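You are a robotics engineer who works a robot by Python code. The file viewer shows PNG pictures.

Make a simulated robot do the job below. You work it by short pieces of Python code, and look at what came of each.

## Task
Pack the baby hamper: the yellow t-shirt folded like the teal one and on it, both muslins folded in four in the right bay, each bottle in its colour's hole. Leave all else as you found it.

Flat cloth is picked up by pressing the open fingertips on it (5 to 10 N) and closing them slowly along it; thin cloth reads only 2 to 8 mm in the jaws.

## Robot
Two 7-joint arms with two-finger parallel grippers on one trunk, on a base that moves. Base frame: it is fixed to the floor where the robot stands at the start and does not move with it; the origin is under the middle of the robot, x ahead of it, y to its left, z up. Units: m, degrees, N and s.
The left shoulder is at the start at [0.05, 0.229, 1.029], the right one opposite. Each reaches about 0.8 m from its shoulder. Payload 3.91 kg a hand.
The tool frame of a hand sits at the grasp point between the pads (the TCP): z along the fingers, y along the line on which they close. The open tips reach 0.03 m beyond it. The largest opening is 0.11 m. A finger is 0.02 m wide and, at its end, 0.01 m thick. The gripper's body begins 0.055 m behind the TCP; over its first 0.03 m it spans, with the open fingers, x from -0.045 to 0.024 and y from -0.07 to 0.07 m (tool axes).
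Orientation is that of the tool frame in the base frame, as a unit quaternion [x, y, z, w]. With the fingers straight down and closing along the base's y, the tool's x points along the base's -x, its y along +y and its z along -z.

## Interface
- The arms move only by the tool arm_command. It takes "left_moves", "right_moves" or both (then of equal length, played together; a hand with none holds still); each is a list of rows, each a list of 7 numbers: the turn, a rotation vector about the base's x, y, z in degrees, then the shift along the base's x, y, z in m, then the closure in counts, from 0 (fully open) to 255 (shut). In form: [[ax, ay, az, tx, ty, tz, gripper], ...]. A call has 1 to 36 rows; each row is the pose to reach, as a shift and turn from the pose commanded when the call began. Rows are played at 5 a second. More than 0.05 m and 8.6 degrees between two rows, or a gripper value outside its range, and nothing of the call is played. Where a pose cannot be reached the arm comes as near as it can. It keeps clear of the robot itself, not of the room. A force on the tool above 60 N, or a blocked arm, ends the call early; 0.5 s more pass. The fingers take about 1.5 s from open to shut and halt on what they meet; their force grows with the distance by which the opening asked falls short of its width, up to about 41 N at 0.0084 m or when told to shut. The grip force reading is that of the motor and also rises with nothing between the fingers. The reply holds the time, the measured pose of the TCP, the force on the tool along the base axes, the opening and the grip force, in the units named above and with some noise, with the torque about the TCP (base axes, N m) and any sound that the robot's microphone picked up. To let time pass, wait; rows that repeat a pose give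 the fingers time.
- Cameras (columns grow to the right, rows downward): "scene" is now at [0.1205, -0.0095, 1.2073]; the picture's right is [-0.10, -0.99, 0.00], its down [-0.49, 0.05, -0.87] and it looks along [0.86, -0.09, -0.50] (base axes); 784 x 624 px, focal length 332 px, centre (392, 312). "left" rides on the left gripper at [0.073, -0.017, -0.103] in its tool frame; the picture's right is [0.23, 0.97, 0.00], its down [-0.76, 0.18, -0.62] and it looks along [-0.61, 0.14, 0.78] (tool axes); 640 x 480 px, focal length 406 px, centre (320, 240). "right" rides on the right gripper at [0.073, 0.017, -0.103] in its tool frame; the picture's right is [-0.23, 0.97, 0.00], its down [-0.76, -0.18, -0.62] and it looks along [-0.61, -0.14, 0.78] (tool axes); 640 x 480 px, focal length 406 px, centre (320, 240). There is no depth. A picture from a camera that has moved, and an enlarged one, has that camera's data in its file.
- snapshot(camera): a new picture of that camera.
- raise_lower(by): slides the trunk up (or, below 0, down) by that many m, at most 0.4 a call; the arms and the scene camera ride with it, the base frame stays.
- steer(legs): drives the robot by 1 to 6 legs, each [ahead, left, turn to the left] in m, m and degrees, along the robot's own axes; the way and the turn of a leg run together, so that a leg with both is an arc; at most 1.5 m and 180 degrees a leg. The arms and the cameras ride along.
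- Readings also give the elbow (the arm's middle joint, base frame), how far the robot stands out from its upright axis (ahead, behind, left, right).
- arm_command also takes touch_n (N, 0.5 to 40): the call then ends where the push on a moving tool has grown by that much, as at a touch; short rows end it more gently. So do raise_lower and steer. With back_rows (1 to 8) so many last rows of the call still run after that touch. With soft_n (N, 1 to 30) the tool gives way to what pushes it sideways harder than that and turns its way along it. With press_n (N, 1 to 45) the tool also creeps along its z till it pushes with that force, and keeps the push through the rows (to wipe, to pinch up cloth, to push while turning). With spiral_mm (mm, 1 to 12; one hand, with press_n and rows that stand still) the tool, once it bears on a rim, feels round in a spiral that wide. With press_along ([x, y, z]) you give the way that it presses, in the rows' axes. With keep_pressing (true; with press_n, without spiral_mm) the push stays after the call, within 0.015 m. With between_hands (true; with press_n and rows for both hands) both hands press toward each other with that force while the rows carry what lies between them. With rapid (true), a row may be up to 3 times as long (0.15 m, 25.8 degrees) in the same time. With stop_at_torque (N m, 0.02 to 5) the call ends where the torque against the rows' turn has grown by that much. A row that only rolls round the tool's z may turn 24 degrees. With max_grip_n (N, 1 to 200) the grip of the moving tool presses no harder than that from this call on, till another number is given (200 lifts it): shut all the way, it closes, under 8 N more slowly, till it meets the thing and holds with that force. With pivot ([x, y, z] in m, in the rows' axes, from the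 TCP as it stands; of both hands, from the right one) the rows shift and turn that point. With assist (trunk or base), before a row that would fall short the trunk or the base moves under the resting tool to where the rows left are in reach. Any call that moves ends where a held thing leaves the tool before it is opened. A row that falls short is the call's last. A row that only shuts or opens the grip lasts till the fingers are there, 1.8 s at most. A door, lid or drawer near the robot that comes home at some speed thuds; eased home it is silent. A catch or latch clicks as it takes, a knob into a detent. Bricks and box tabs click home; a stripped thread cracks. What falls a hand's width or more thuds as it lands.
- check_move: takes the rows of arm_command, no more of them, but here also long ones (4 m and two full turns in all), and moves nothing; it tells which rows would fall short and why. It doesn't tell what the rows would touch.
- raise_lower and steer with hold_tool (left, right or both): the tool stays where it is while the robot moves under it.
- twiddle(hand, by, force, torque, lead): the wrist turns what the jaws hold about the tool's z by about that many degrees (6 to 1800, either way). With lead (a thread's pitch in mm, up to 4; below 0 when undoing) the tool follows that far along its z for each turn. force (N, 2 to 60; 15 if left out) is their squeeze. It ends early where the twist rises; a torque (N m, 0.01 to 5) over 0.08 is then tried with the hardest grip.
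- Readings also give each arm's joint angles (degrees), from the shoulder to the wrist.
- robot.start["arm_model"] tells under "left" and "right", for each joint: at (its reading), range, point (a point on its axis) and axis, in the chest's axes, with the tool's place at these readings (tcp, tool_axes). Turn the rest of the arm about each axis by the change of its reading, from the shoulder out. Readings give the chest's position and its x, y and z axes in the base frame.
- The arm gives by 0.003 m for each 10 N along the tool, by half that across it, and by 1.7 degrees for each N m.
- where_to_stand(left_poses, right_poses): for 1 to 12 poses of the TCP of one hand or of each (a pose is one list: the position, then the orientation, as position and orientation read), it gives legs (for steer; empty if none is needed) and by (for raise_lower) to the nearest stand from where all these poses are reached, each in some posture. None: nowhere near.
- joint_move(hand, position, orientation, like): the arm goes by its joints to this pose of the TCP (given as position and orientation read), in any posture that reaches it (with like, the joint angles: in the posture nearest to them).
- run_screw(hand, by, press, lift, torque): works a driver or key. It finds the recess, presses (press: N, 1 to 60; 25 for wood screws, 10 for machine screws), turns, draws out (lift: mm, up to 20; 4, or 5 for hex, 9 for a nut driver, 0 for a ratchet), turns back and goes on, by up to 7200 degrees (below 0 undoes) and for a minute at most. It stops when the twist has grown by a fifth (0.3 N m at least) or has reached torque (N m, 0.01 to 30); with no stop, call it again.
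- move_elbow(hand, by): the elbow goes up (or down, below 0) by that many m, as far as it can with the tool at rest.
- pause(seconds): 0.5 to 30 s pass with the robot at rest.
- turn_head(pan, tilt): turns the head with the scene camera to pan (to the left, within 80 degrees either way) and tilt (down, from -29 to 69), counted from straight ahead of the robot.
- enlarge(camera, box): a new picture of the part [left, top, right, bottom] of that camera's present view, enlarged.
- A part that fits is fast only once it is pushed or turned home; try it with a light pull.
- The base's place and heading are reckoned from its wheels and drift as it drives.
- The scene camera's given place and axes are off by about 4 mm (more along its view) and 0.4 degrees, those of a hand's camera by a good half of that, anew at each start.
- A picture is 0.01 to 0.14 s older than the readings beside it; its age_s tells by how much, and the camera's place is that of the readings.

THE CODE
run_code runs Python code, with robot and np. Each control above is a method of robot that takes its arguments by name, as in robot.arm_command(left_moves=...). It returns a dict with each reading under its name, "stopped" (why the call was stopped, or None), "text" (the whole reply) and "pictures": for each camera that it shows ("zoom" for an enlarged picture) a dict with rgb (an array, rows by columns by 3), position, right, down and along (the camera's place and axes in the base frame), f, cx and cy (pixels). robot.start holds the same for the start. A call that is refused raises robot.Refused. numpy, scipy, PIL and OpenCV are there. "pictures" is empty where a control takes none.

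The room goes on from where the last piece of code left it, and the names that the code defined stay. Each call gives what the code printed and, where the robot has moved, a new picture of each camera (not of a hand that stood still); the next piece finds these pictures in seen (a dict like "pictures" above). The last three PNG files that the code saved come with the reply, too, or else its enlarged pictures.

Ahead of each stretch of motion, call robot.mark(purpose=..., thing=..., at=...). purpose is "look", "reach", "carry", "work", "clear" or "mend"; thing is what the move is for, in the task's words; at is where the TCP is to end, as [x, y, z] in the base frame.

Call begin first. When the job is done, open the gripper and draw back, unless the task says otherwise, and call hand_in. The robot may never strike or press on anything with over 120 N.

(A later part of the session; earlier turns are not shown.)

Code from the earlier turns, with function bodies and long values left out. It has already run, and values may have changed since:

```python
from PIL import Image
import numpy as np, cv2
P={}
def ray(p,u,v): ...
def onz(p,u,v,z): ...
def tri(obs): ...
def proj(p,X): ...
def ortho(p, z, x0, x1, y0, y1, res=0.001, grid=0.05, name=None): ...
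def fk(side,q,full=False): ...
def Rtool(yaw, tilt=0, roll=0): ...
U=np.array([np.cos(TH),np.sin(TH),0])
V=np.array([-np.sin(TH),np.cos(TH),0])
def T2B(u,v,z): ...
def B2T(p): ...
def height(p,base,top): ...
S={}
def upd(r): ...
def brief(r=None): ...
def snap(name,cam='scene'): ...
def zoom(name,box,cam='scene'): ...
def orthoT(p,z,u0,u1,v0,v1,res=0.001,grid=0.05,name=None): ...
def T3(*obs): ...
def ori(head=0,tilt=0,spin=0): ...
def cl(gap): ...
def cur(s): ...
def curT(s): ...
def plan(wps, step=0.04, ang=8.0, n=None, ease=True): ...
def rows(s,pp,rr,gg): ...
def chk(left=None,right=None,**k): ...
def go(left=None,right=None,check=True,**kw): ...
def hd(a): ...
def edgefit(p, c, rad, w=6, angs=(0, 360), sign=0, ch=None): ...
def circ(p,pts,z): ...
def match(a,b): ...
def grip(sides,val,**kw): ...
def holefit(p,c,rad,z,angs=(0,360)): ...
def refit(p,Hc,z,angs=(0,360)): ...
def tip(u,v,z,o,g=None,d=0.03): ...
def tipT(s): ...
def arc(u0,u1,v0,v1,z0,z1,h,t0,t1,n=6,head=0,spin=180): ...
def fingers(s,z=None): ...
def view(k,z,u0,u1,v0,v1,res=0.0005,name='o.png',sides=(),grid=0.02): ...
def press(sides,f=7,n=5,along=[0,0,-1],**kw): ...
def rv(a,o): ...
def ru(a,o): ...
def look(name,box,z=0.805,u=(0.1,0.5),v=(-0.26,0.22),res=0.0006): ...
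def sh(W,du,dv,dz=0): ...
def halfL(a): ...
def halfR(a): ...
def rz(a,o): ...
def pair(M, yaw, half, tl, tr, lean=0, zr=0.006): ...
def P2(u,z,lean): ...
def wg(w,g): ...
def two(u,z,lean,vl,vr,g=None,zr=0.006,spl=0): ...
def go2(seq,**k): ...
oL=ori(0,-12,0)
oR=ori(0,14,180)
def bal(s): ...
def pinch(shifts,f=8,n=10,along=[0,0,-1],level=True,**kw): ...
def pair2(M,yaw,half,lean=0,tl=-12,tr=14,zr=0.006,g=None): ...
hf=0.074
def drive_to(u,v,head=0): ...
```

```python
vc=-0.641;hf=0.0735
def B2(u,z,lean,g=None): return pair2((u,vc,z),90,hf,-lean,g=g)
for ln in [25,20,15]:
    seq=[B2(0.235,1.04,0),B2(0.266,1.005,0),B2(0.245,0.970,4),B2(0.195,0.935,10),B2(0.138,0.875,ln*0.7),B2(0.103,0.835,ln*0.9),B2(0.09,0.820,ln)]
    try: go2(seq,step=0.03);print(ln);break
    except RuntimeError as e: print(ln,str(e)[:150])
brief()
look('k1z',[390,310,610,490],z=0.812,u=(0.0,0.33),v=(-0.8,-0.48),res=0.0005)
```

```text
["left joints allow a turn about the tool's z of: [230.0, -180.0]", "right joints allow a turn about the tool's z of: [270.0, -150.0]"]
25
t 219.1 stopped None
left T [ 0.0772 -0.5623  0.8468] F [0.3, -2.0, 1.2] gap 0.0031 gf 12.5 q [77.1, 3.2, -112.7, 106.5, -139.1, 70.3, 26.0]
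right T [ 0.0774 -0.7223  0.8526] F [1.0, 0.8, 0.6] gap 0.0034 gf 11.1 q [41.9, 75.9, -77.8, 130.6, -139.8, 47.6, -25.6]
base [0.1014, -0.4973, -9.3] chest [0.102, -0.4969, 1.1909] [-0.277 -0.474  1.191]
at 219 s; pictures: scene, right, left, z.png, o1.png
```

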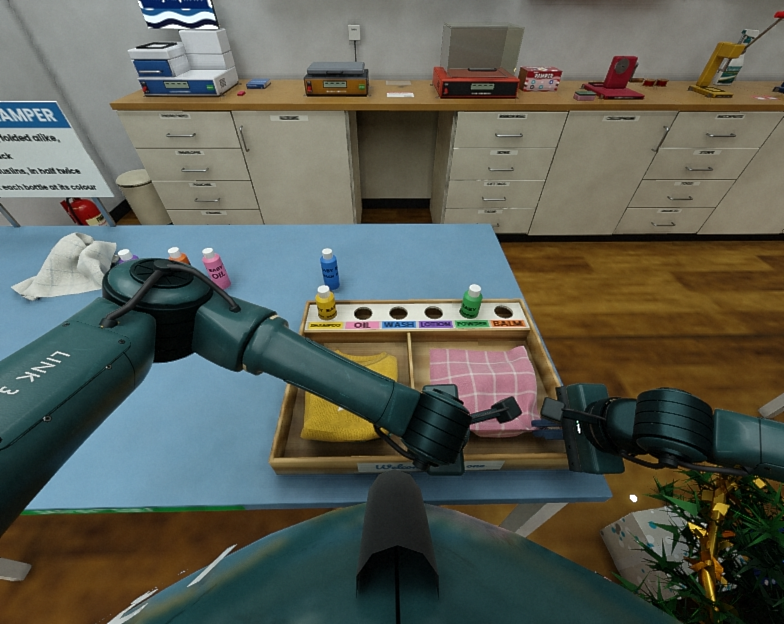

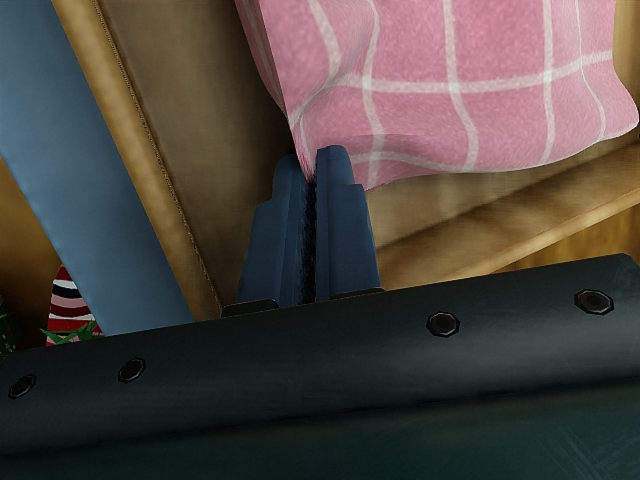

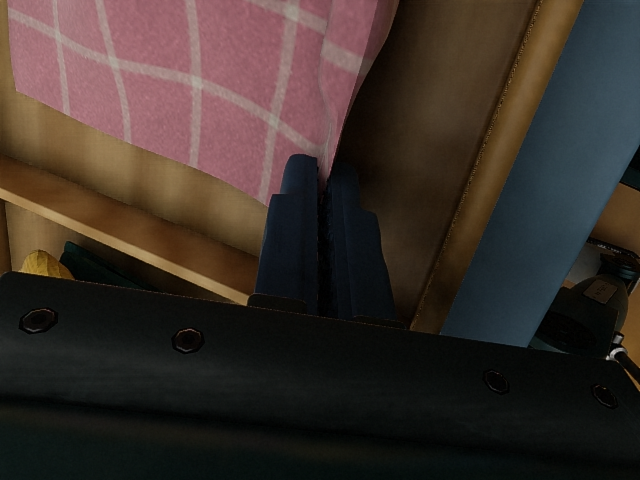

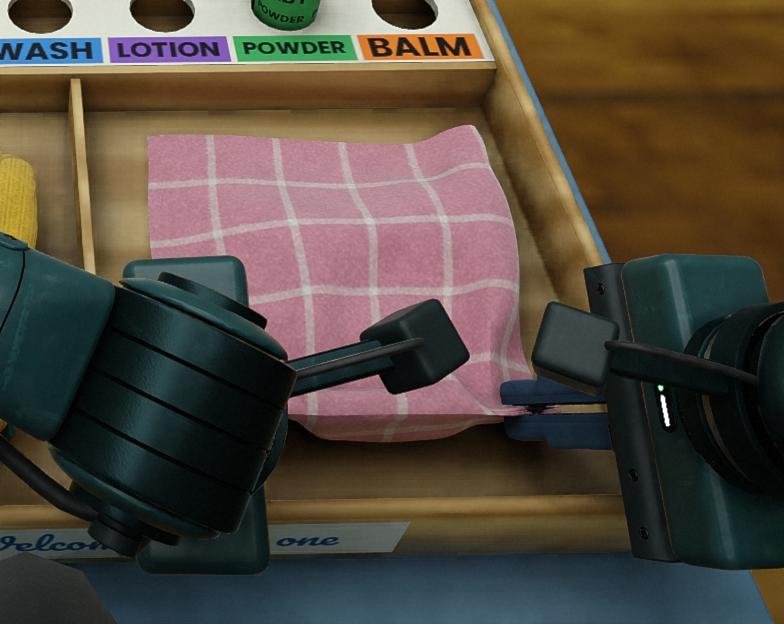

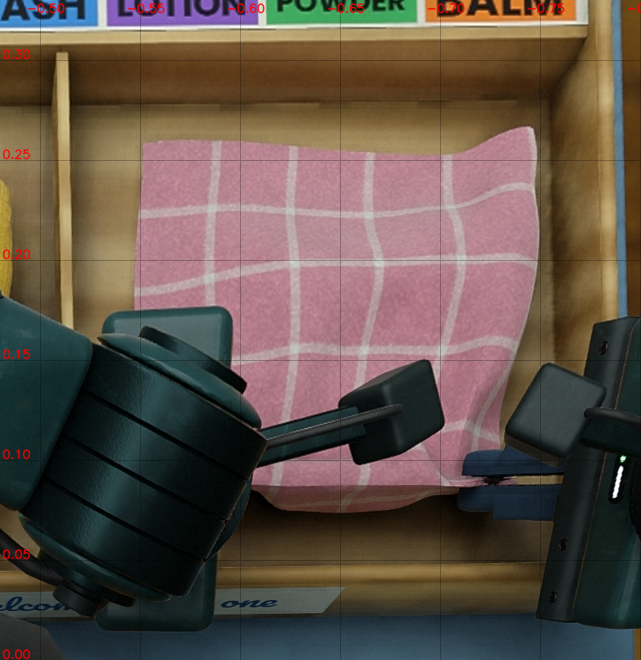

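```python
robot.mark(purpose='clear',thing='pink muslin',at=T2B(0.1,-0.78,1.02).tolist())
g=cl(0.014)
seq=[B2(0.088,0.820,24,g),B2(0.066,0.821,14,g),B2(0.064,0.87,8,cl(0.02)),(tip(0.10,-0.32,1.0,ori(0,0,125),cl(0.04)),tip(0.10,-0.78,1.0,ori(0,0,-125),cl(0.04)))]
go2(seq,step=0.035);brief()
look('k2z',[390,310,610,490],z=0.815,u=(0.0,0.33),v=(-0.8,-0.48),res=0.0005)
```

```text
["left joints allow a turn about the tool's z of: [190.0, -150.0]", "right joints allow a turn about the tool's z of: [170.0, -160.0]"]
t 222.4 stopped None
left T [ 0.1    -0.319   1.0294] F [0.3, -0.6, 0.2] gap 0.04 gf 0.1 q [95.8, 46.3, -90.5, 120.8, -84.7, 91.4, 19.8]
right T [ 0.1006 -0.7802  1.0299] F [0.0, -0.1, 0.1] gap 0.0403 gf 0.0 q [73.0, 70.1, -64.3, 120.1, -89.8, 100.9, -6.2]
base [0.1014, -0.4973, -9.3] chest [0.1022, -0.497, 1.1889] [-0.277 -0.474  1.189]
at 222 s; pictures: scene, right, left, z.png, o1.png
```

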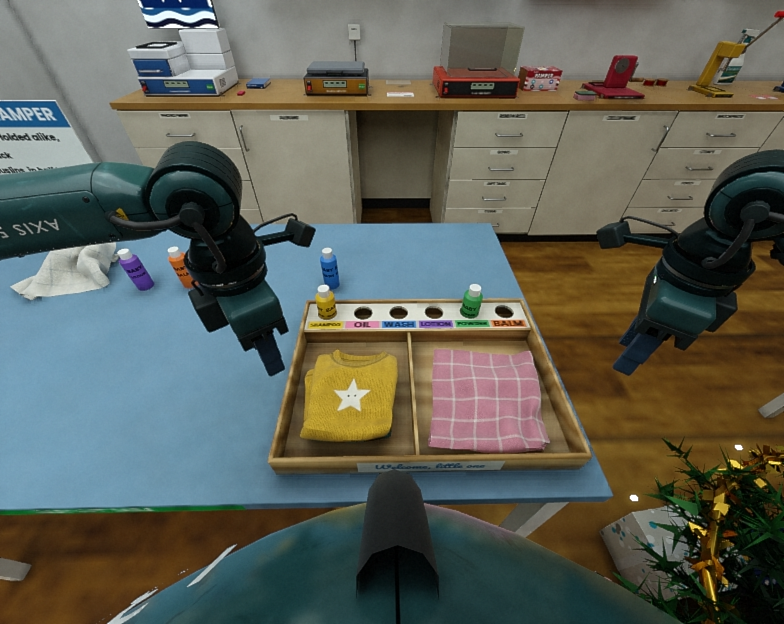

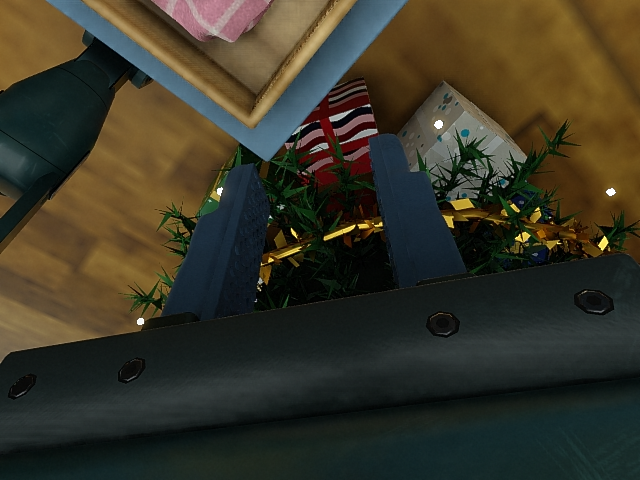

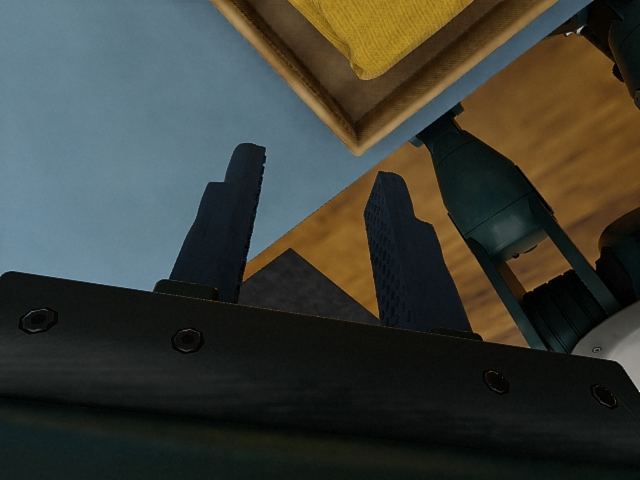

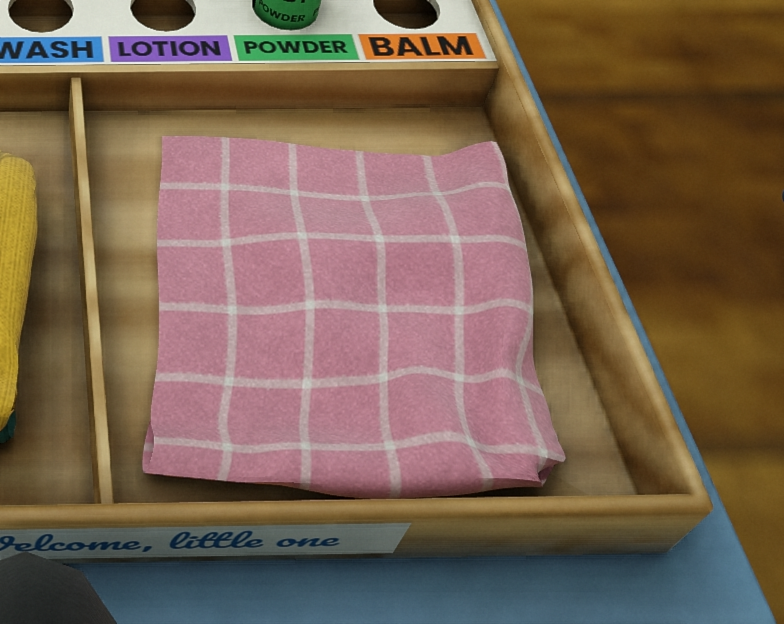

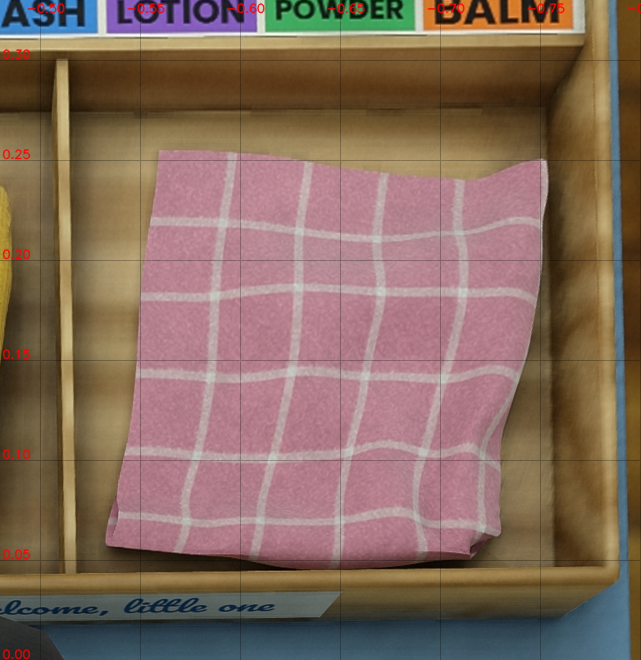

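```python
import os,glob
fs=sorted(glob.glob('*.png'),key=os.path.getmtime)[-22:];print(fs)
im=Image.open([f for f in fs if 'left' in f][-2]);print(im.info)
```

```text
['o0.png', 'o2.png', 'o.png', 'z.png', 'o1.png']
Traceback (most recent call last):
  File "code82", line 4, in <module>
    im=Image.open([f for f in fs if 'left' in f][-2]);print(im.info)
                  ~~~~~~~~~~~~~~~~~~~~~~~~~~~~~~^^^^
IndexError: list index out of range
at 222 s; pictures: none, as the robot has not moved
```

```python
robot.mark(purpose='clear',thing='pink muslin',at=T2B(0.14,-0.55,0.97).tolist())
go(None,[tip(0.14,-0.56,0.935,ori(0,0,-90))]);brief()
snap('k3r','right');snap('k3')
zoom('k3rz',[100,0,560,345],'right')
o=[]
for x,y in match('k3r','k2z'):
    X,e=tri([(P['k3r'],*x),(P['k2z'],*y)])
    if e[0]<0.006 and 0.78<X[2]<0.87:o.append(np.r_[B2T(X),e[0]])
print(np.array(o))
```

```text
["right joints allow a turn about the tool's z of: [190.0, -150.0]"]
t 224.4 stopped None
left T [ 0.1001 -0.3194  1.0293] F [0.6, -0.6, 0.3] gap 0.04 gf 0.0 q [95.6, 46.1, -90.7, 120.8, -85.0, 91.2, 19.9]
right T [ 0.1396 -0.559   0.9649] F [0.0, -0.1, 0.0] gap 0.0403 gf 0.1 q [72.9, 29.3, -76.5, 106.5, -102.9, 99.2, -15.8]
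base [0.1014, -0.4973, -9.3] chest [0.1023, -0.4967, 1.191] [-0.277 -0.474  1.191]
[[ 0.043  -0.5115  0.8184  0.0016]
 [ 0.0717 -0.5652  0.8119  0.0022]
 [ 0.072  -0.5727  0.8112  0.0022]
 [ 0.0842 -0.5445  0.8042  0.002 ]
 [ 0.0895 -0.5501  0.8029  0.0021]
 [ 0.0895 -0.5501  0.8029  0.0021]
 [ 0.0963 -0.5468  0.8014  0.0021]
 [ 0.1022 -0.5455  0.8009  0.0021]
 [ 0.1048 -0.5614  0.8027  0.0023]
 [ 0.1084 -0.5518  0.8019  0.0022]
 [ 0.1086 -0.5547  0.8021  0.0023]
 [ 0.1084 -0.5574  0.8023  0.0022]
 [ 0.1146 -0.5614  0.8025  0.0023]
 [ 0.1049 -0.5953  0.8034  0.0025]
 [ 0.1071 -0.5953  0.8034  0.0026]
 [ 0.1153 -0.5687  0.8022  0.0025]
 [ 0.1201 -0.5611  0.8021  0.0023]
 [ 0.1028 -0.6235  0.8075  0.0028]
 [ 0.1108 -0.6054  0.8047  0.0027]
 [ 0.1187 -0.5779  0.8029  0.0026]
 [ 0.1171 -0.5884  0.8023  0.0027]
 [ 0.1196 -0.5813  0.8026  0.0025]
 [ 0.114  -0.6105  0.806   0.0028]
 [ 0.114  -0.6105  0.806   0.0028]
 [ 0.1046 -0.6637  0.8155  0.0031]
 [ 0.1275 -0.5811  0.8026  0.0025]
 [ 0.1336 -0.5608  0.8015  0.0024]
 [ 0.1347 -0.5943  0.8027  0.0027]
 [ 0.1493 -0.5555  0.8004  0.0023]
 [ 0.1445 -0.5784  0.802   0.0026]
 [ 0.1452 -0.5752  0.8021  0.0027]
 [ 0.1452 -0.5752  0.8021  0.0027]
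 [ 0.1447 -0.5891  0.8017  0.0028]
 [ 0.138  -0.6275  0.8148  0.0033]
 [ 0.1496 -0.5802  0.8017  0.0026]
 [ 0.1418 -0.6306  0.8172  0.0031]
 [ 0.1527 -0.5856  0.8016  0.0027]
 [ 0.159  -0.5666  0.8012  0.0027]
 [ 0.154  -0.5943  0.8027  0.0029]
 [ 0.1465 -0.6374  0.8182  0.0031]
 [ 0.1341 -0.7123  0.8194  0.0033]
 [ 0.1576 -0.5948  0.802   0.0028]
 [ 0.1509 -0.6307  0.8167  0.0031]
 [ 0.1412 -0.6963  0.8128  0.0035]
 [ 0.1649 -0.5787  0.8011  0.0027]
 [ 0.1681 -0.5841  0.8017  0.0029]
 [ 0.1458 -0.7203  0.8246  0.0034]
 [ 0.1788 -0.5687  0.8003  0.0028]
 [ 0.1784 -0.5723  0.8005  0.0027]
 [ 0.1783 -0.5749  0.8008  0.0029]
 [ 0.1767 -0.5909  0.8028  0.0029]
 [ 0.1778 -0.5893  0.8023  0.003 ]
 [ 0.18   -0.5801  0.8011  0.0029]
 [ 0.1795 -0.5955  0.8045  0.0031]
 [ 0.1839 -0.5832  0.8011  0.003 ]
 [ 0.1837 -0.5848  0.8016  0.0029]
 [ 0.1899 -0.5578  0.7989  0.0026]
 [ 0.1898 -0.5635  0.7996  0.0027]
 [ 0.1929 -0.5649  0.7998  0.0029]
 [ 0.1939 -0.5939  0.8044  0.0031]
 [ 0.1964 -0.5945  0.804   0.0031]
 [ 0.1992 -0.5749  0.7998  0.0028]
 [ 0.2013 -0.5843  0.8008  0.003 ]
 [ 0.2047 -0.5635  0.7985  0.0028]
 [ 0.2114 -0.5805  0.8007  0.0031]
 [ 0.2213 -0.563   0.7979  0.0029]
 [ 0.2273 -0.6     0.8013  0.0035]
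 [ 0.2303 -0.5651  0.7972  0.0032]
 [ 0.2445 -0.6555  0.8037  0.0038]
 [ 0.2953 -0.6808  0.8426  0.0037]
 [ 0.314  -0.6836  0.8429  0.0043]]
at 224 s; pictures: scene, right, 356_zoom.png
```

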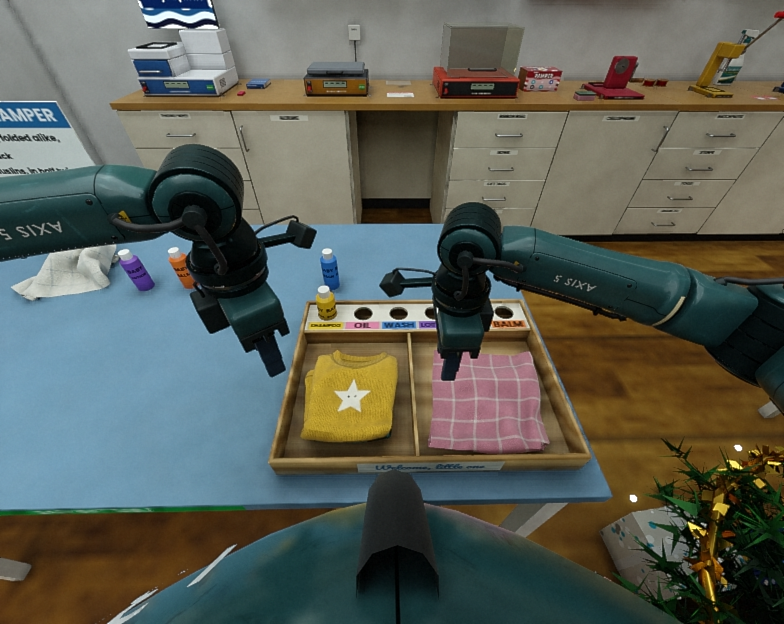

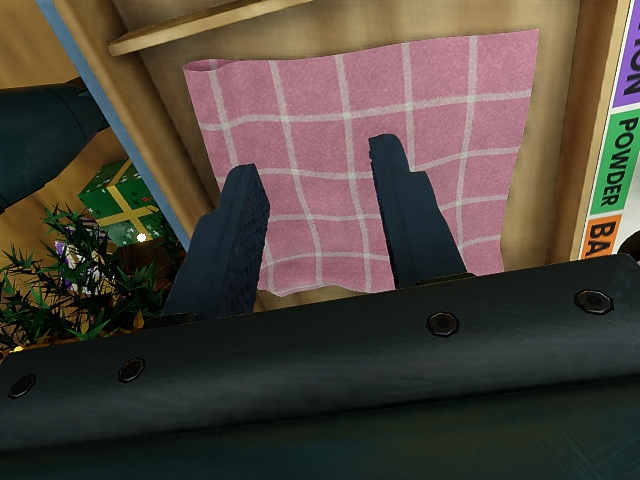

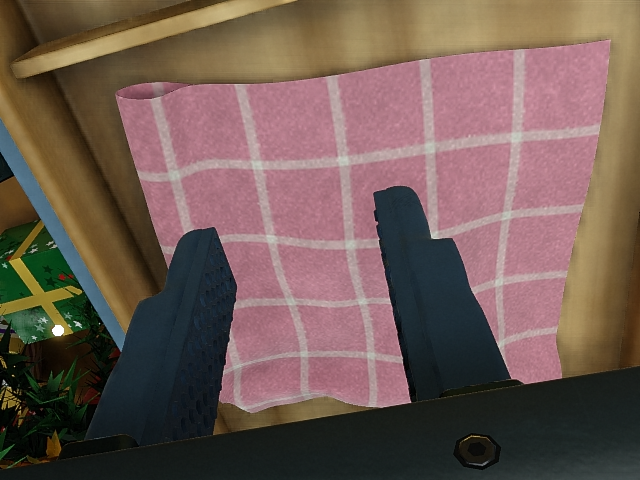

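```python
from scipy.ndimage import gaussian_filter
def sweep(ka,kb,u0,u1,v0,v1,zs,res=0.0006,sig=6,shift=(0,0)):
    best=None;sc=[]
    for z in zs:
        a=orthoT(P[ka],z,u0,u1,v0,v1,res,0).astype(float).mean(2);b=orthoT(P[kb],z,u0+shift[0],u1+shift[0],v0+shift[1],v1+shift[1],res,0).astype(float).mean(2)
        h=min(len(a),len(b));w=min(a.shape[1],b.shape[1]);a=a[:h,:w];b=b[:h,:w]
        a=gaussian_filter(a,1)-gaussian_filter(a,5);b=gaussian_filter(b,1)-gaussian_filter(b,5)
        sc.append(gaussian_filter(a*b,sig)/np.sqrt(gaussian_filter(a*a,sig)*gaussian_filter(b*b,sig)+1e-3))
    sc=np.array(sc);return np.array(zs)[sc.argmax(0)],sc.max(0)
o=[]
for x,y in match('k3r','k2z'):
    X,e=tri([(P['k3r'],*x),(P['k2z'],*y)])
    if e[0]<0.006 and 0.79<X[2]<0.806:o.append(np.r_[B2T(X)[:2],(B2T(onz(P['k2z'],*y,0.805))-B2T(onz(P['k3r'],*x,0.805)))[:2]])
o=np.array(o);print(o.mean(0),o.std(0))
print(B2T(P['k3r']['position']),B2T(P['k2z']['position']))
shf=o.mean(0)[2:]
zs=np.arange(0.795,0.84,0.0007)
Z,C=sweep('k3r','k2z',0.02,0.29,-0.78,-0.51,zs,shift=shf,sig=7)
col=cv2.applyColorMap(np.clip((Z-0.798)/0.035*255,0,255).astype(np.uint8),cv2.COLORMAP_TURBO)[...,::-1].copy();col[C<0.55]=0
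a=orthoT(P['k2z'],0.805,0.02+shf[0],0.29+shf[0],-0.78+shf[1],-0.51+shf[1],0.0006,0.05)
h=min(len(a),len(col));Image.fromarray(np.hstack([a[:h],col[:h]])).save('o.png')
for uu in [0.23,0.19,0.15,0.11]:
    i=int((0.29-uu)/0.0006);print(uu,[ (round(Z[i,j]*1000) if C[i,j]>0.55 else 0) for j in range(10,440,17)])
```

```text
[ 0.1526 -0.5774 -0.0038  0.0048] [0.0409 0.0197 0.0012 0.0006]
[ 0.1574 -0.4858  1.0671] [-0.1655 -0.4742  1.3433]
0.23 [0, 0, 0, 0, 803, 802, 802, 802, 803, 803, 803, 803, 808, 803, 803, 803, 810, 0, 808, 813, 0, 0, 0, 0, 0, 0]
0.19 [0, 0, 0, 803, 803, 805, 805, 806, 809, 813, 820, 820, 0, 0, 0, 0, 0, 0, 0, 0, 0, 0, 0, 0, 0, 0]
0.15 [0, 0, 0, 802, 805, 806, 806, 806, 806, 808, 813, 818, 820, 819, 817, 815, 814, 814, 815, 819, 0, 0, 824, 0, 803, 802]
0.11 [795, 798, 801, 801, 807, 808, 807, 807, 808, 808, 810, 812, 814, 815, 815, 819, 820, 818, 817, 0, 0, 816, 0, 0, 802, 801]
at 224 s; pictures: o.png
```

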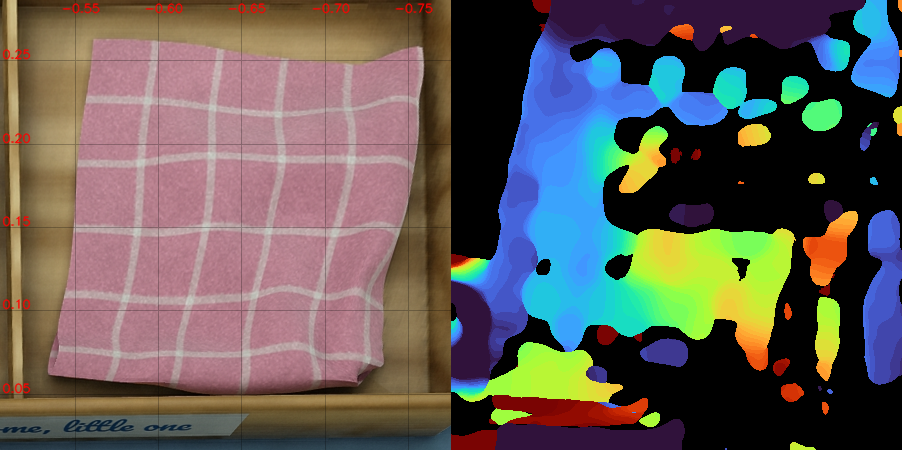

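```python
a=P['j3z']['rgb'][180:520,130:620].astype(float)
a=np.clip((a-40)*1.9,0,255).astype(np.uint8)
Image.fromarray(cv2.resize(a,None,fx=2.4,fy=2.4,interpolation=cv2.INTER_CUBIC)).save('z.png')
a=P['k2z']['rgb'][110:520,120:590].astype(float);g=a[...,0]
g=gaussian_filter(g,2);Image.fromarray(cv2.resize(np.clip((g-140)*3.5,0,255).astype(np.uint8),None,fx=2,fy=2)).save('o.png')
```

```text
at 224 s; pictures: z.png, o.png
```

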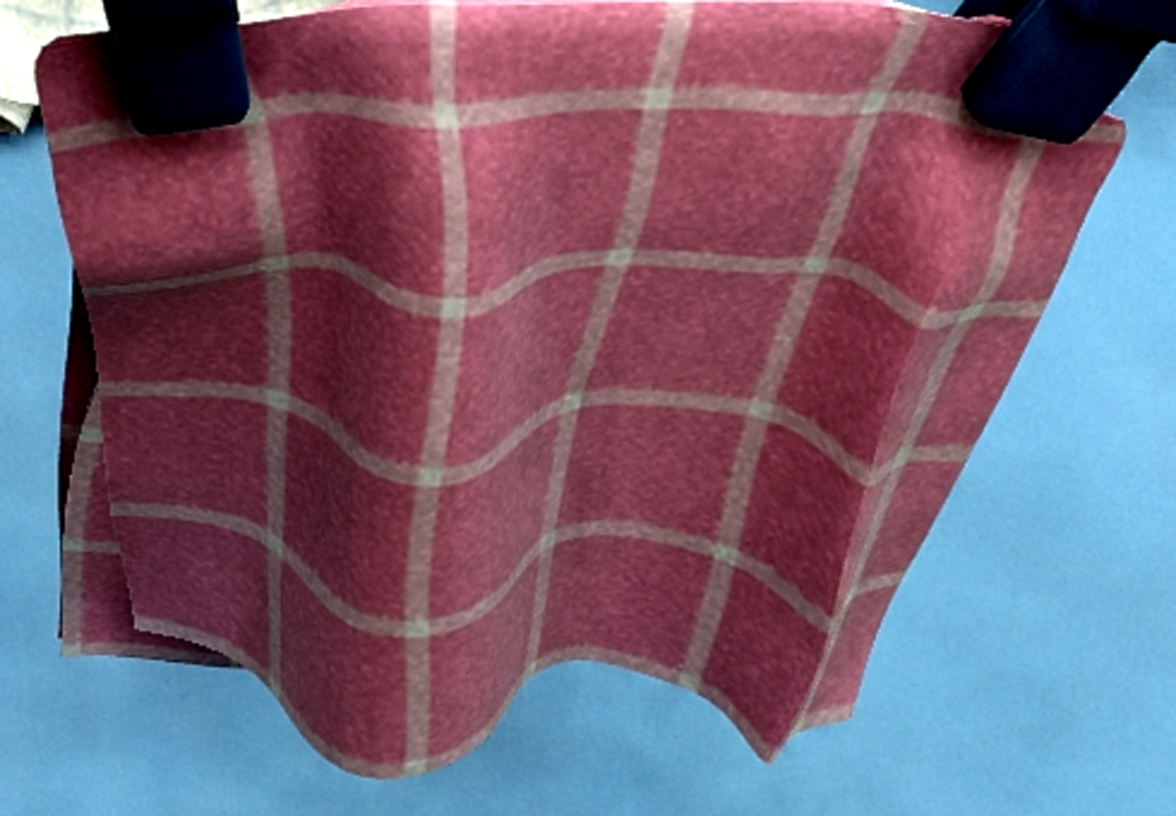

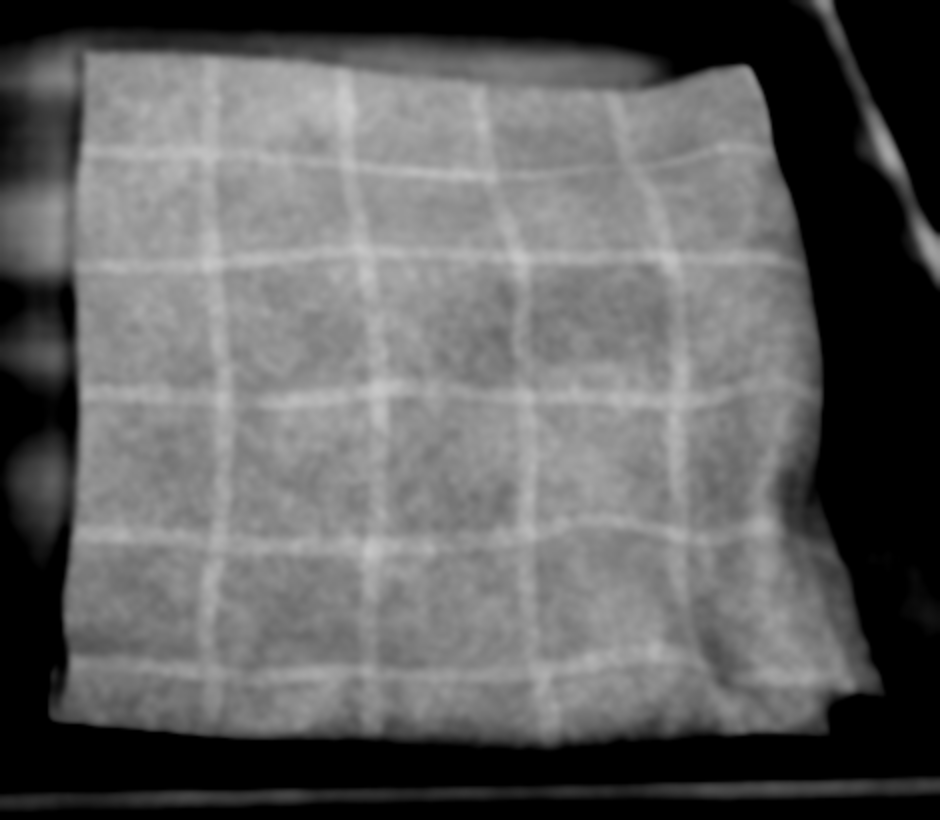

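```python
print('nose L',B2T(onz(P['k3r'],184,68,0.813)),'wall foot',B2T(onz(P['k3r'],150,100,0.803)),'rim in',B2T(onz(P['k3r'],118,100,0.845)))
robot.mark(purpose='mend',thing='pink muslin',at=T2B(0.08,-0.71,0.84).tolist())
g=cl(0.046)
a,b=pair2((0.080,-0.632,0.865),90,0.075,0,g=g)
go([tip(0.09,-0.44,0.94,ori(0,0,100),g),a],[tip(0.10,-0.66,0.925,ori(0,0,-90),g),b]);brief()
snap('k4l','left');snap('k4r','right')
a=view('k4l',0.813,0.0,0.18,-0.64,-0.48,0.0003,None,['left']);b=view('k4r',0.82,0.0,0.18,-0.79,-0.63,0.0003,None,['right'])
h=min(len(a),len(b));Image.fromarray(np.hstack([a[:h],b[:h]])).save('o.png')
a=view('k4l',0.843,0.0,0.18,-0.64,-0.48,0.0003,None,['left']);b=view('k4r',0.849,0.0,0.18,-0.79,-0.63,0.0003,None,['right'])
h=min(len(a),len(b));Image.fromarray(np.hstack([a[:h],b[:h]])).save('o1.png')
```

```text
nose L [ 0.0615 -0.5379  0.813 ] wall foot [ 0.0275 -0.5535  0.803 ] rim in [ 0.031  -0.5387  0.845 ]
["left joints allow a turn about the tool's z of: [170.0, -200.0]", "right joints allow a turn about the tool's z of: [210.0, -130.0]"]
t 226.8 stopped None
left T [ 0.08   -0.5513  0.8947] F [0.8, -0.3, 0.3] gap 0.046 gf 0.1 q [78.1, 9.7, -97.9, 100.3, -103.5, 70.4, 2.5]
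right T [ 0.0801 -0.7153  0.9   ] F [-0.2, -0.4, 0.3] gap 0.0463 gf 0.1 q [55.9, 68.7, -72.7, 122.1, -99.2, 72.9, -39.5]
base [0.1014, -0.4973, -9.3] chest [0.102, -0.4967, 1.19] [-0.277 -0.474  1.19 ]
at 227 s; pictures: scene, right, left, o.png, o1.png
```

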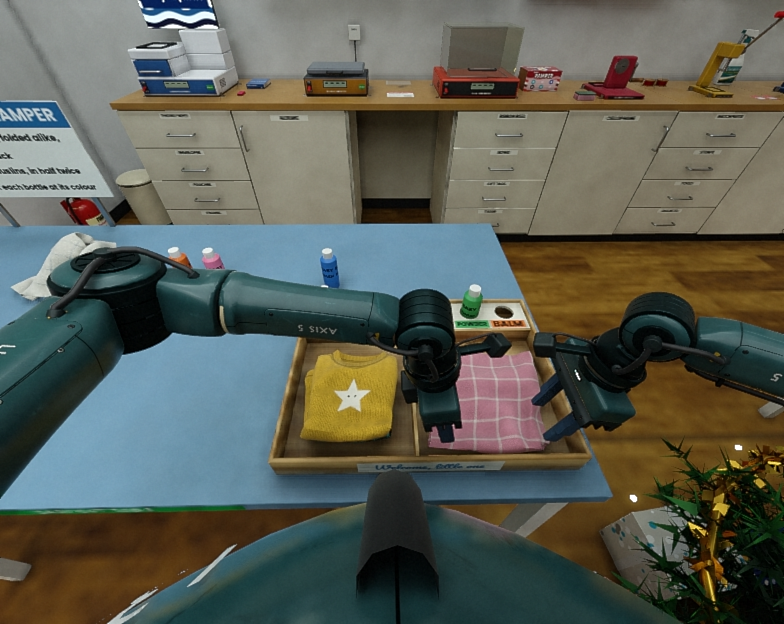

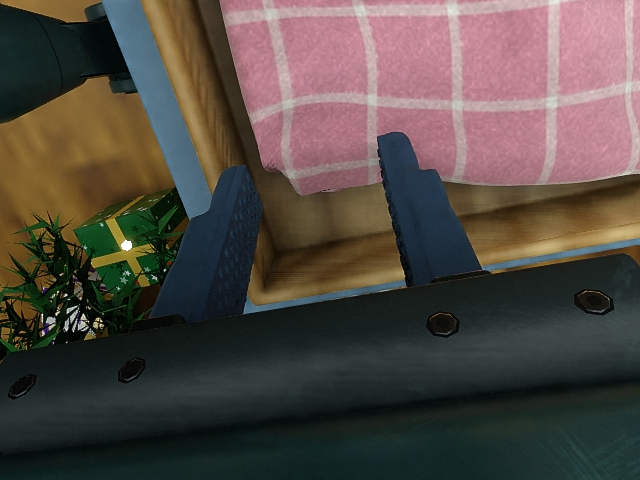

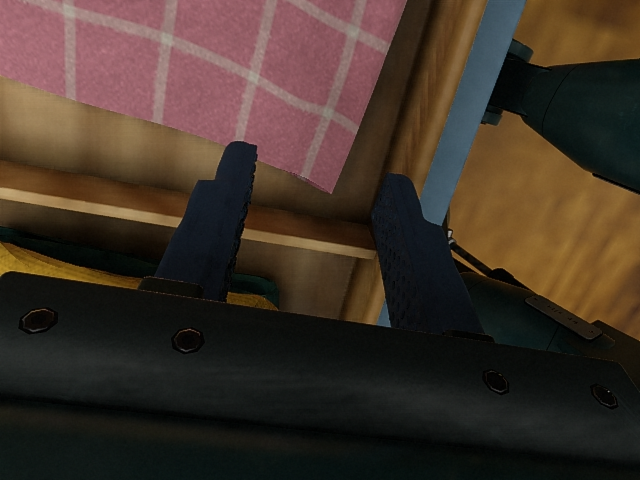

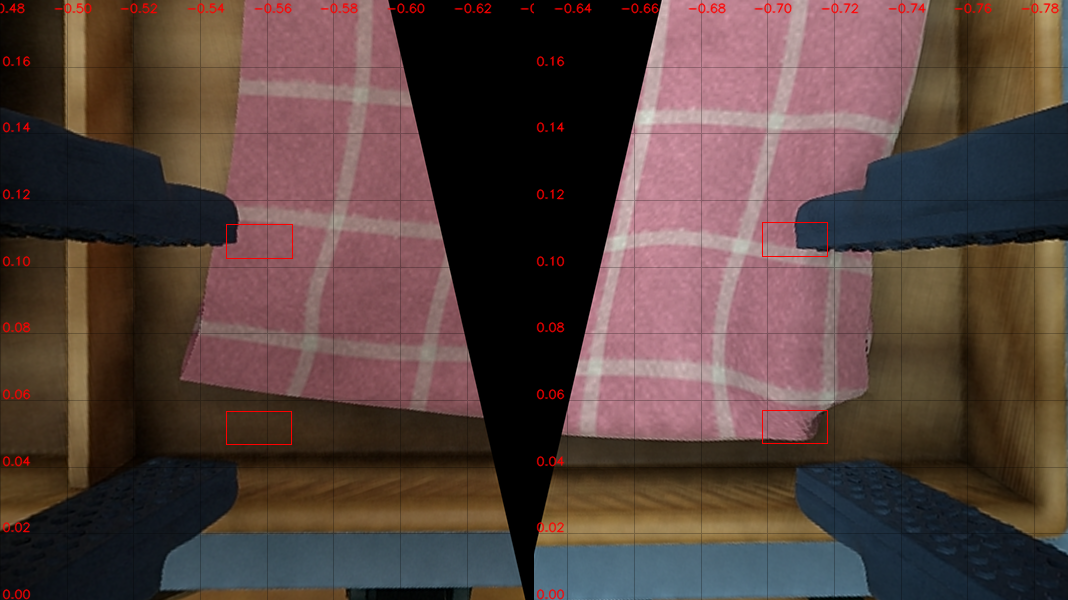

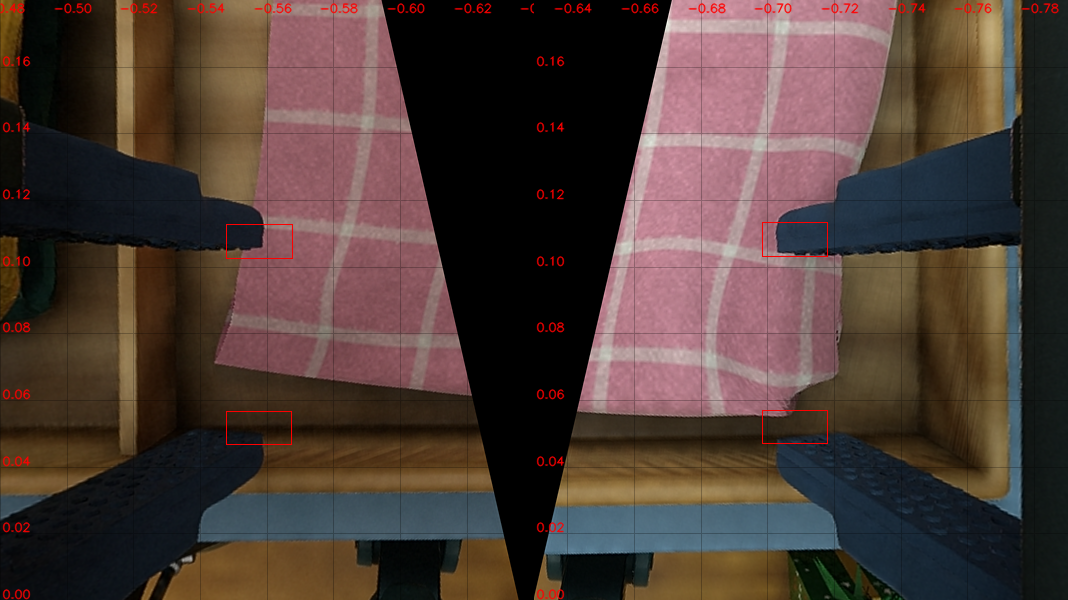

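```python
t0={s:np.array(S[s+'_wrist_torque']) for s in ('left','right')}
oL=rz(90,ori(0,-12,0));oR=rz(90,ori(0,14,180))
go([tip(0.0855,-0.570,0.85,oL),tip(0.0855,-0.570,0.815,oL)],[tip(0.0835,-0.702,0.856,oR),tip(0.0835,-0.702,0.822,oR)],step=0.012)
print(S['left_contact_force'],S['right_contact_force'])
press(['left','right'],7,5,keep_pressing=True)
print(tipT('left'),tipT('right'),S['left_contact_force'],S['right_contact_force'],bal('left'),bal('right'))
pinch({'left':(0.014,0),'right':(0.014,0)},f=7,n=8);brief();print(tipT('left'),tipT('right'))
```

```text
["left joints allow a turn about the tool's z of: [170.0, -200.0]", "right joints allow a turn about the tool's z of: [210.0, -130.0]"]
[0.7, -0.3, 0.6] [0.0, -0.4, 0.6]
[]
[ 0.0861 -0.5698  0.8049] [ 0.0828 -0.7011  0.8128] [-0.5, 1.3, 9.6] [0.0, -0.7, 2.5] 0.15197720150524813 0.025575054346630505
[]
t 233.1 stopped None
left T [ 0.0991 -0.5636  0.8347] F [-1.4, -0.1, 8.6] gap 0.0081 gf 5.5 q [72.5, 5.9, -101.7, 90.0, -108.1, 64.9, -1.7]
right T [ 0.0967 -0.7087  0.8416] F [-1.6, 0.3, 6.2] gap 0.0042 gf 27.4 q [52.7, 63.0, -77.6, 113.7, -104.6, 66.5, -41.6]
base [0.1014, -0.4973, -9.3] chest [0.1011, -0.4964, 1.1904] [-0.278 -0.474  1.19 ]
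[ 0.0995 -0.5699  0.8054] [ 0.0969 -0.7013  0.8125]
at 233 s; pictures: scene, right, left
```

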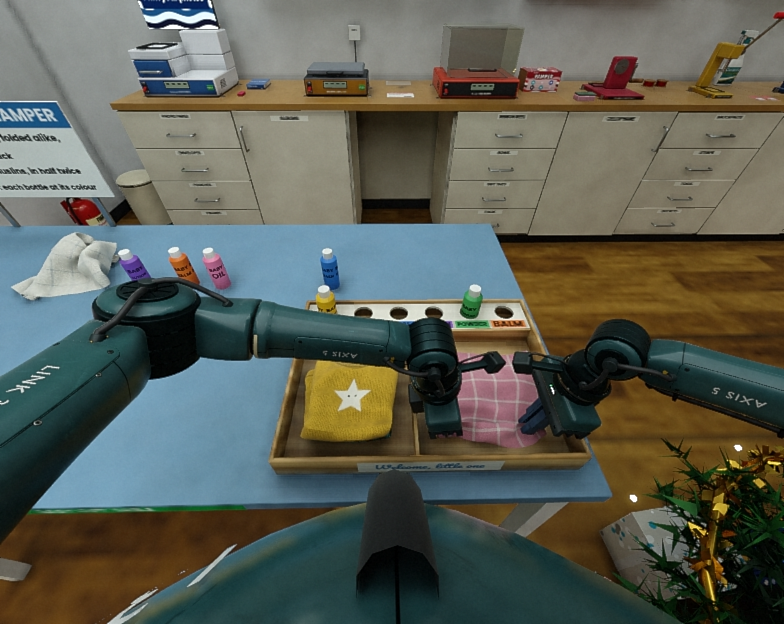

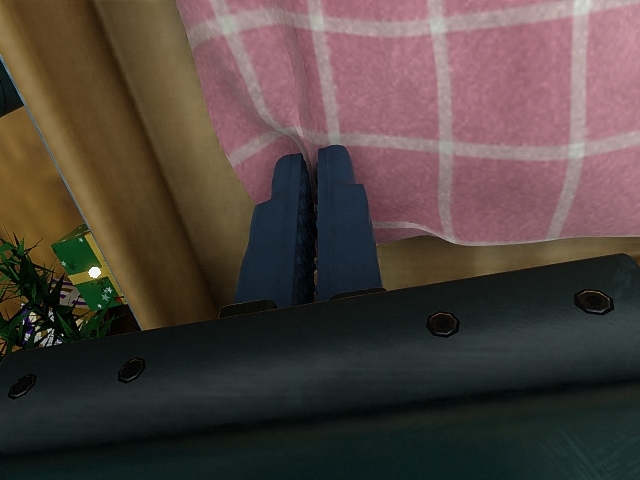

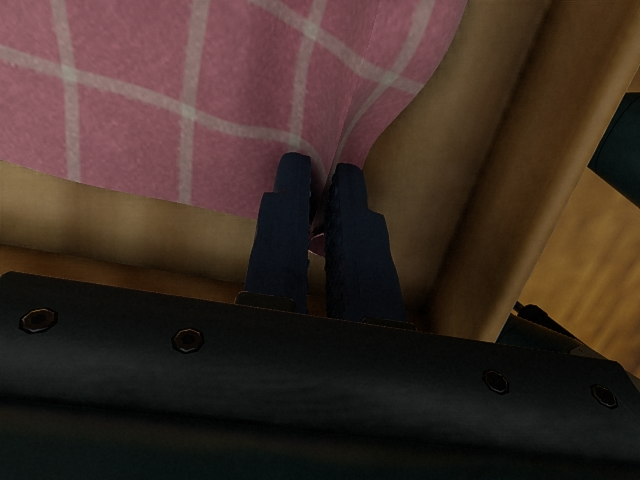

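```python
vc=-0.6355;hf=0.066
seq=[B2(0.104,0.83,0),B2(0.13,0.90,0),B2(0.175,0.97,0),B2(0.21,1.02,0)]
go2(seq,step=0.03);brief()
zoom('k5z',[380,250,620,450]);
```

```text
["left joints allow a turn about the tool's z of: [150.0, -190.0]", "right joints allow a turn about the tool's z of: [220.0, -120.0]"]
t 235.6 stopped None
left T [ 0.2111 -0.5629  1.046 ] F [0.5, -0.5, 0.0] gap 0.0078 gf 4.1 q [91.8, 2.3, -84.5, 70.5, -85.6, 85.1, -21.3]
right T [ 0.21   -0.7089  1.0524] F [-0.1, -0.3, 0.2] gap 0.0042 gf 27.7 q [78.1, 50.2, -64.9, 94.6, -86.2, 96.9, -46.4]
base [0.1014, -0.4973, -9.3] chest [0.1022, -0.4968, 1.1904] [-0.277 -0.474  1.19 ]
at 236 s; pictures: scene, right, left, 370_zoom.png
```

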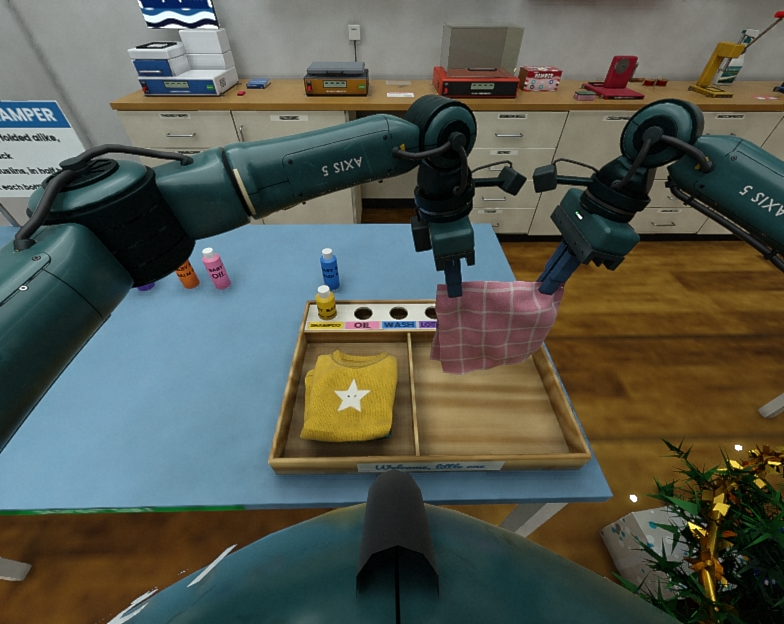

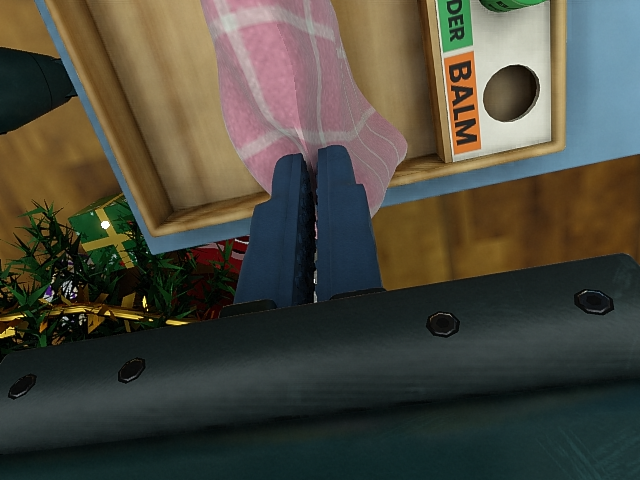

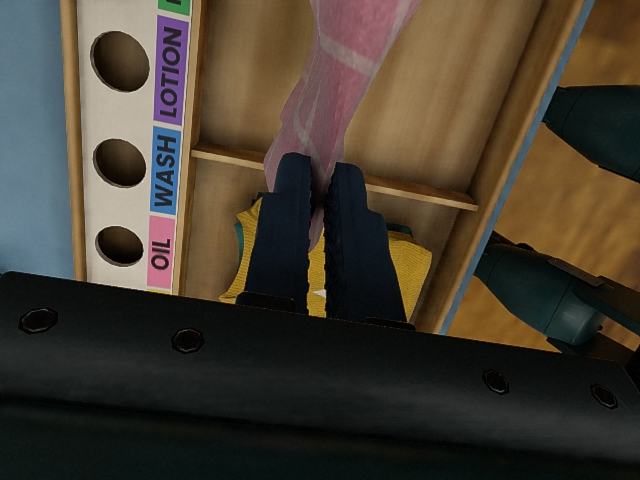

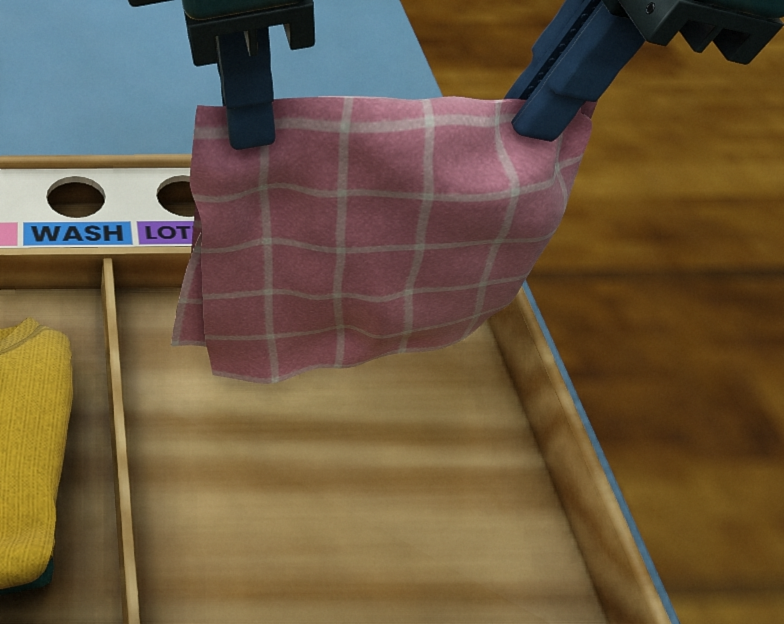

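```python
def onu(p,x,y,u):
    o,d=ray(p,x,y);t=(u+0.458-o@U)/(d@U);return B2T(o+t*d)
for n,uv in dict(A=(212,373),C=(172,344),m1=(276,382),m2=(405,352),r=(470,335),tl=(197,105),tr=(596,103)).items():
    print(n,[onu(P['k5z'],*uv,u).round(3).tolist() for u in (0.195,0.21,0.225)])
```

```text
A [[0.195, -0.569, 0.831], [0.21, -0.573, 0.81], [0.225, -0.577, 0.788]]
C [[0.195, -0.543, 0.86], [0.21, -0.546, 0.84], [0.225, -0.548, 0.82]]
m1 [[0.195, -0.609, 0.822], [0.21, -0.614, 0.8], [0.225, -0.62, 0.778]]
m2 [[0.195, -0.679, 0.852], [0.21, -0.688, 0.831], [0.225, -0.696, 0.811]]
r [[0.195, -0.713, 0.868], [0.21, -0.723, 0.848], [0.225, -0.733, 0.828]]
tl [[0.195, -0.54, 1.04], [0.21, -0.542, 1.027], [0.225, -0.545, 1.015]]
tr [[0.195, -0.721, 1.041], [0.21, -0.731, 1.028], [0.225, -0.741, 1.015]]
at 236 s; pictures: none, as the robot has not moved
```

```python
robot.mark(purpose='carry',thing='pink muslin',at=T2B(0.08,-0.71,0.85).tolist())
vc=-0.636
seq=[B2(0.262,1.015,0),B2(0.283,0.992,0),B2(0.268,0.975,3),B2(0.222,0.967,8),B2(0.178,0.942,12),B2(0.132,0.882,18),B2(0.102,0.836,22),B2(0.091,0.820,25)]
go2(seq,step=0.025);brief()
look('k6z',[390,310,610,490],z=0.812,u=(0.0,0.33),v=(-0.8,-0.48),res=0.0005)
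```

```text
["left joints allow a turn about the tool's z of: [230.0, -180.0]", "right joints allow a turn about the tool's z of: [270.0, -170.0]"]
t 241.6 stopped None
left T [ 0.0777 -0.5636  0.8465] F [0.5, -0.8, 2.1] gap 0.0047 gf 37.8 q [75.7, 3.3, -111.6, 106.1, -140.1, 71.4, 25.2]
right T [ 0.0789 -0.7092  0.8519] F [0.4, -0.6, 0.5] gap 0.0042 gf 26.6 q [42.7, 73.2, -78.2, 130.6, -140.3, 50.5, -24.6]
base [0.1014, -0.4973, -9.3] chest [0.102, -0.4968, 1.1908] [-0.277 -0.474  1.191]
at 242 s; pictures: scene, right, left, z.png, o1.png
```

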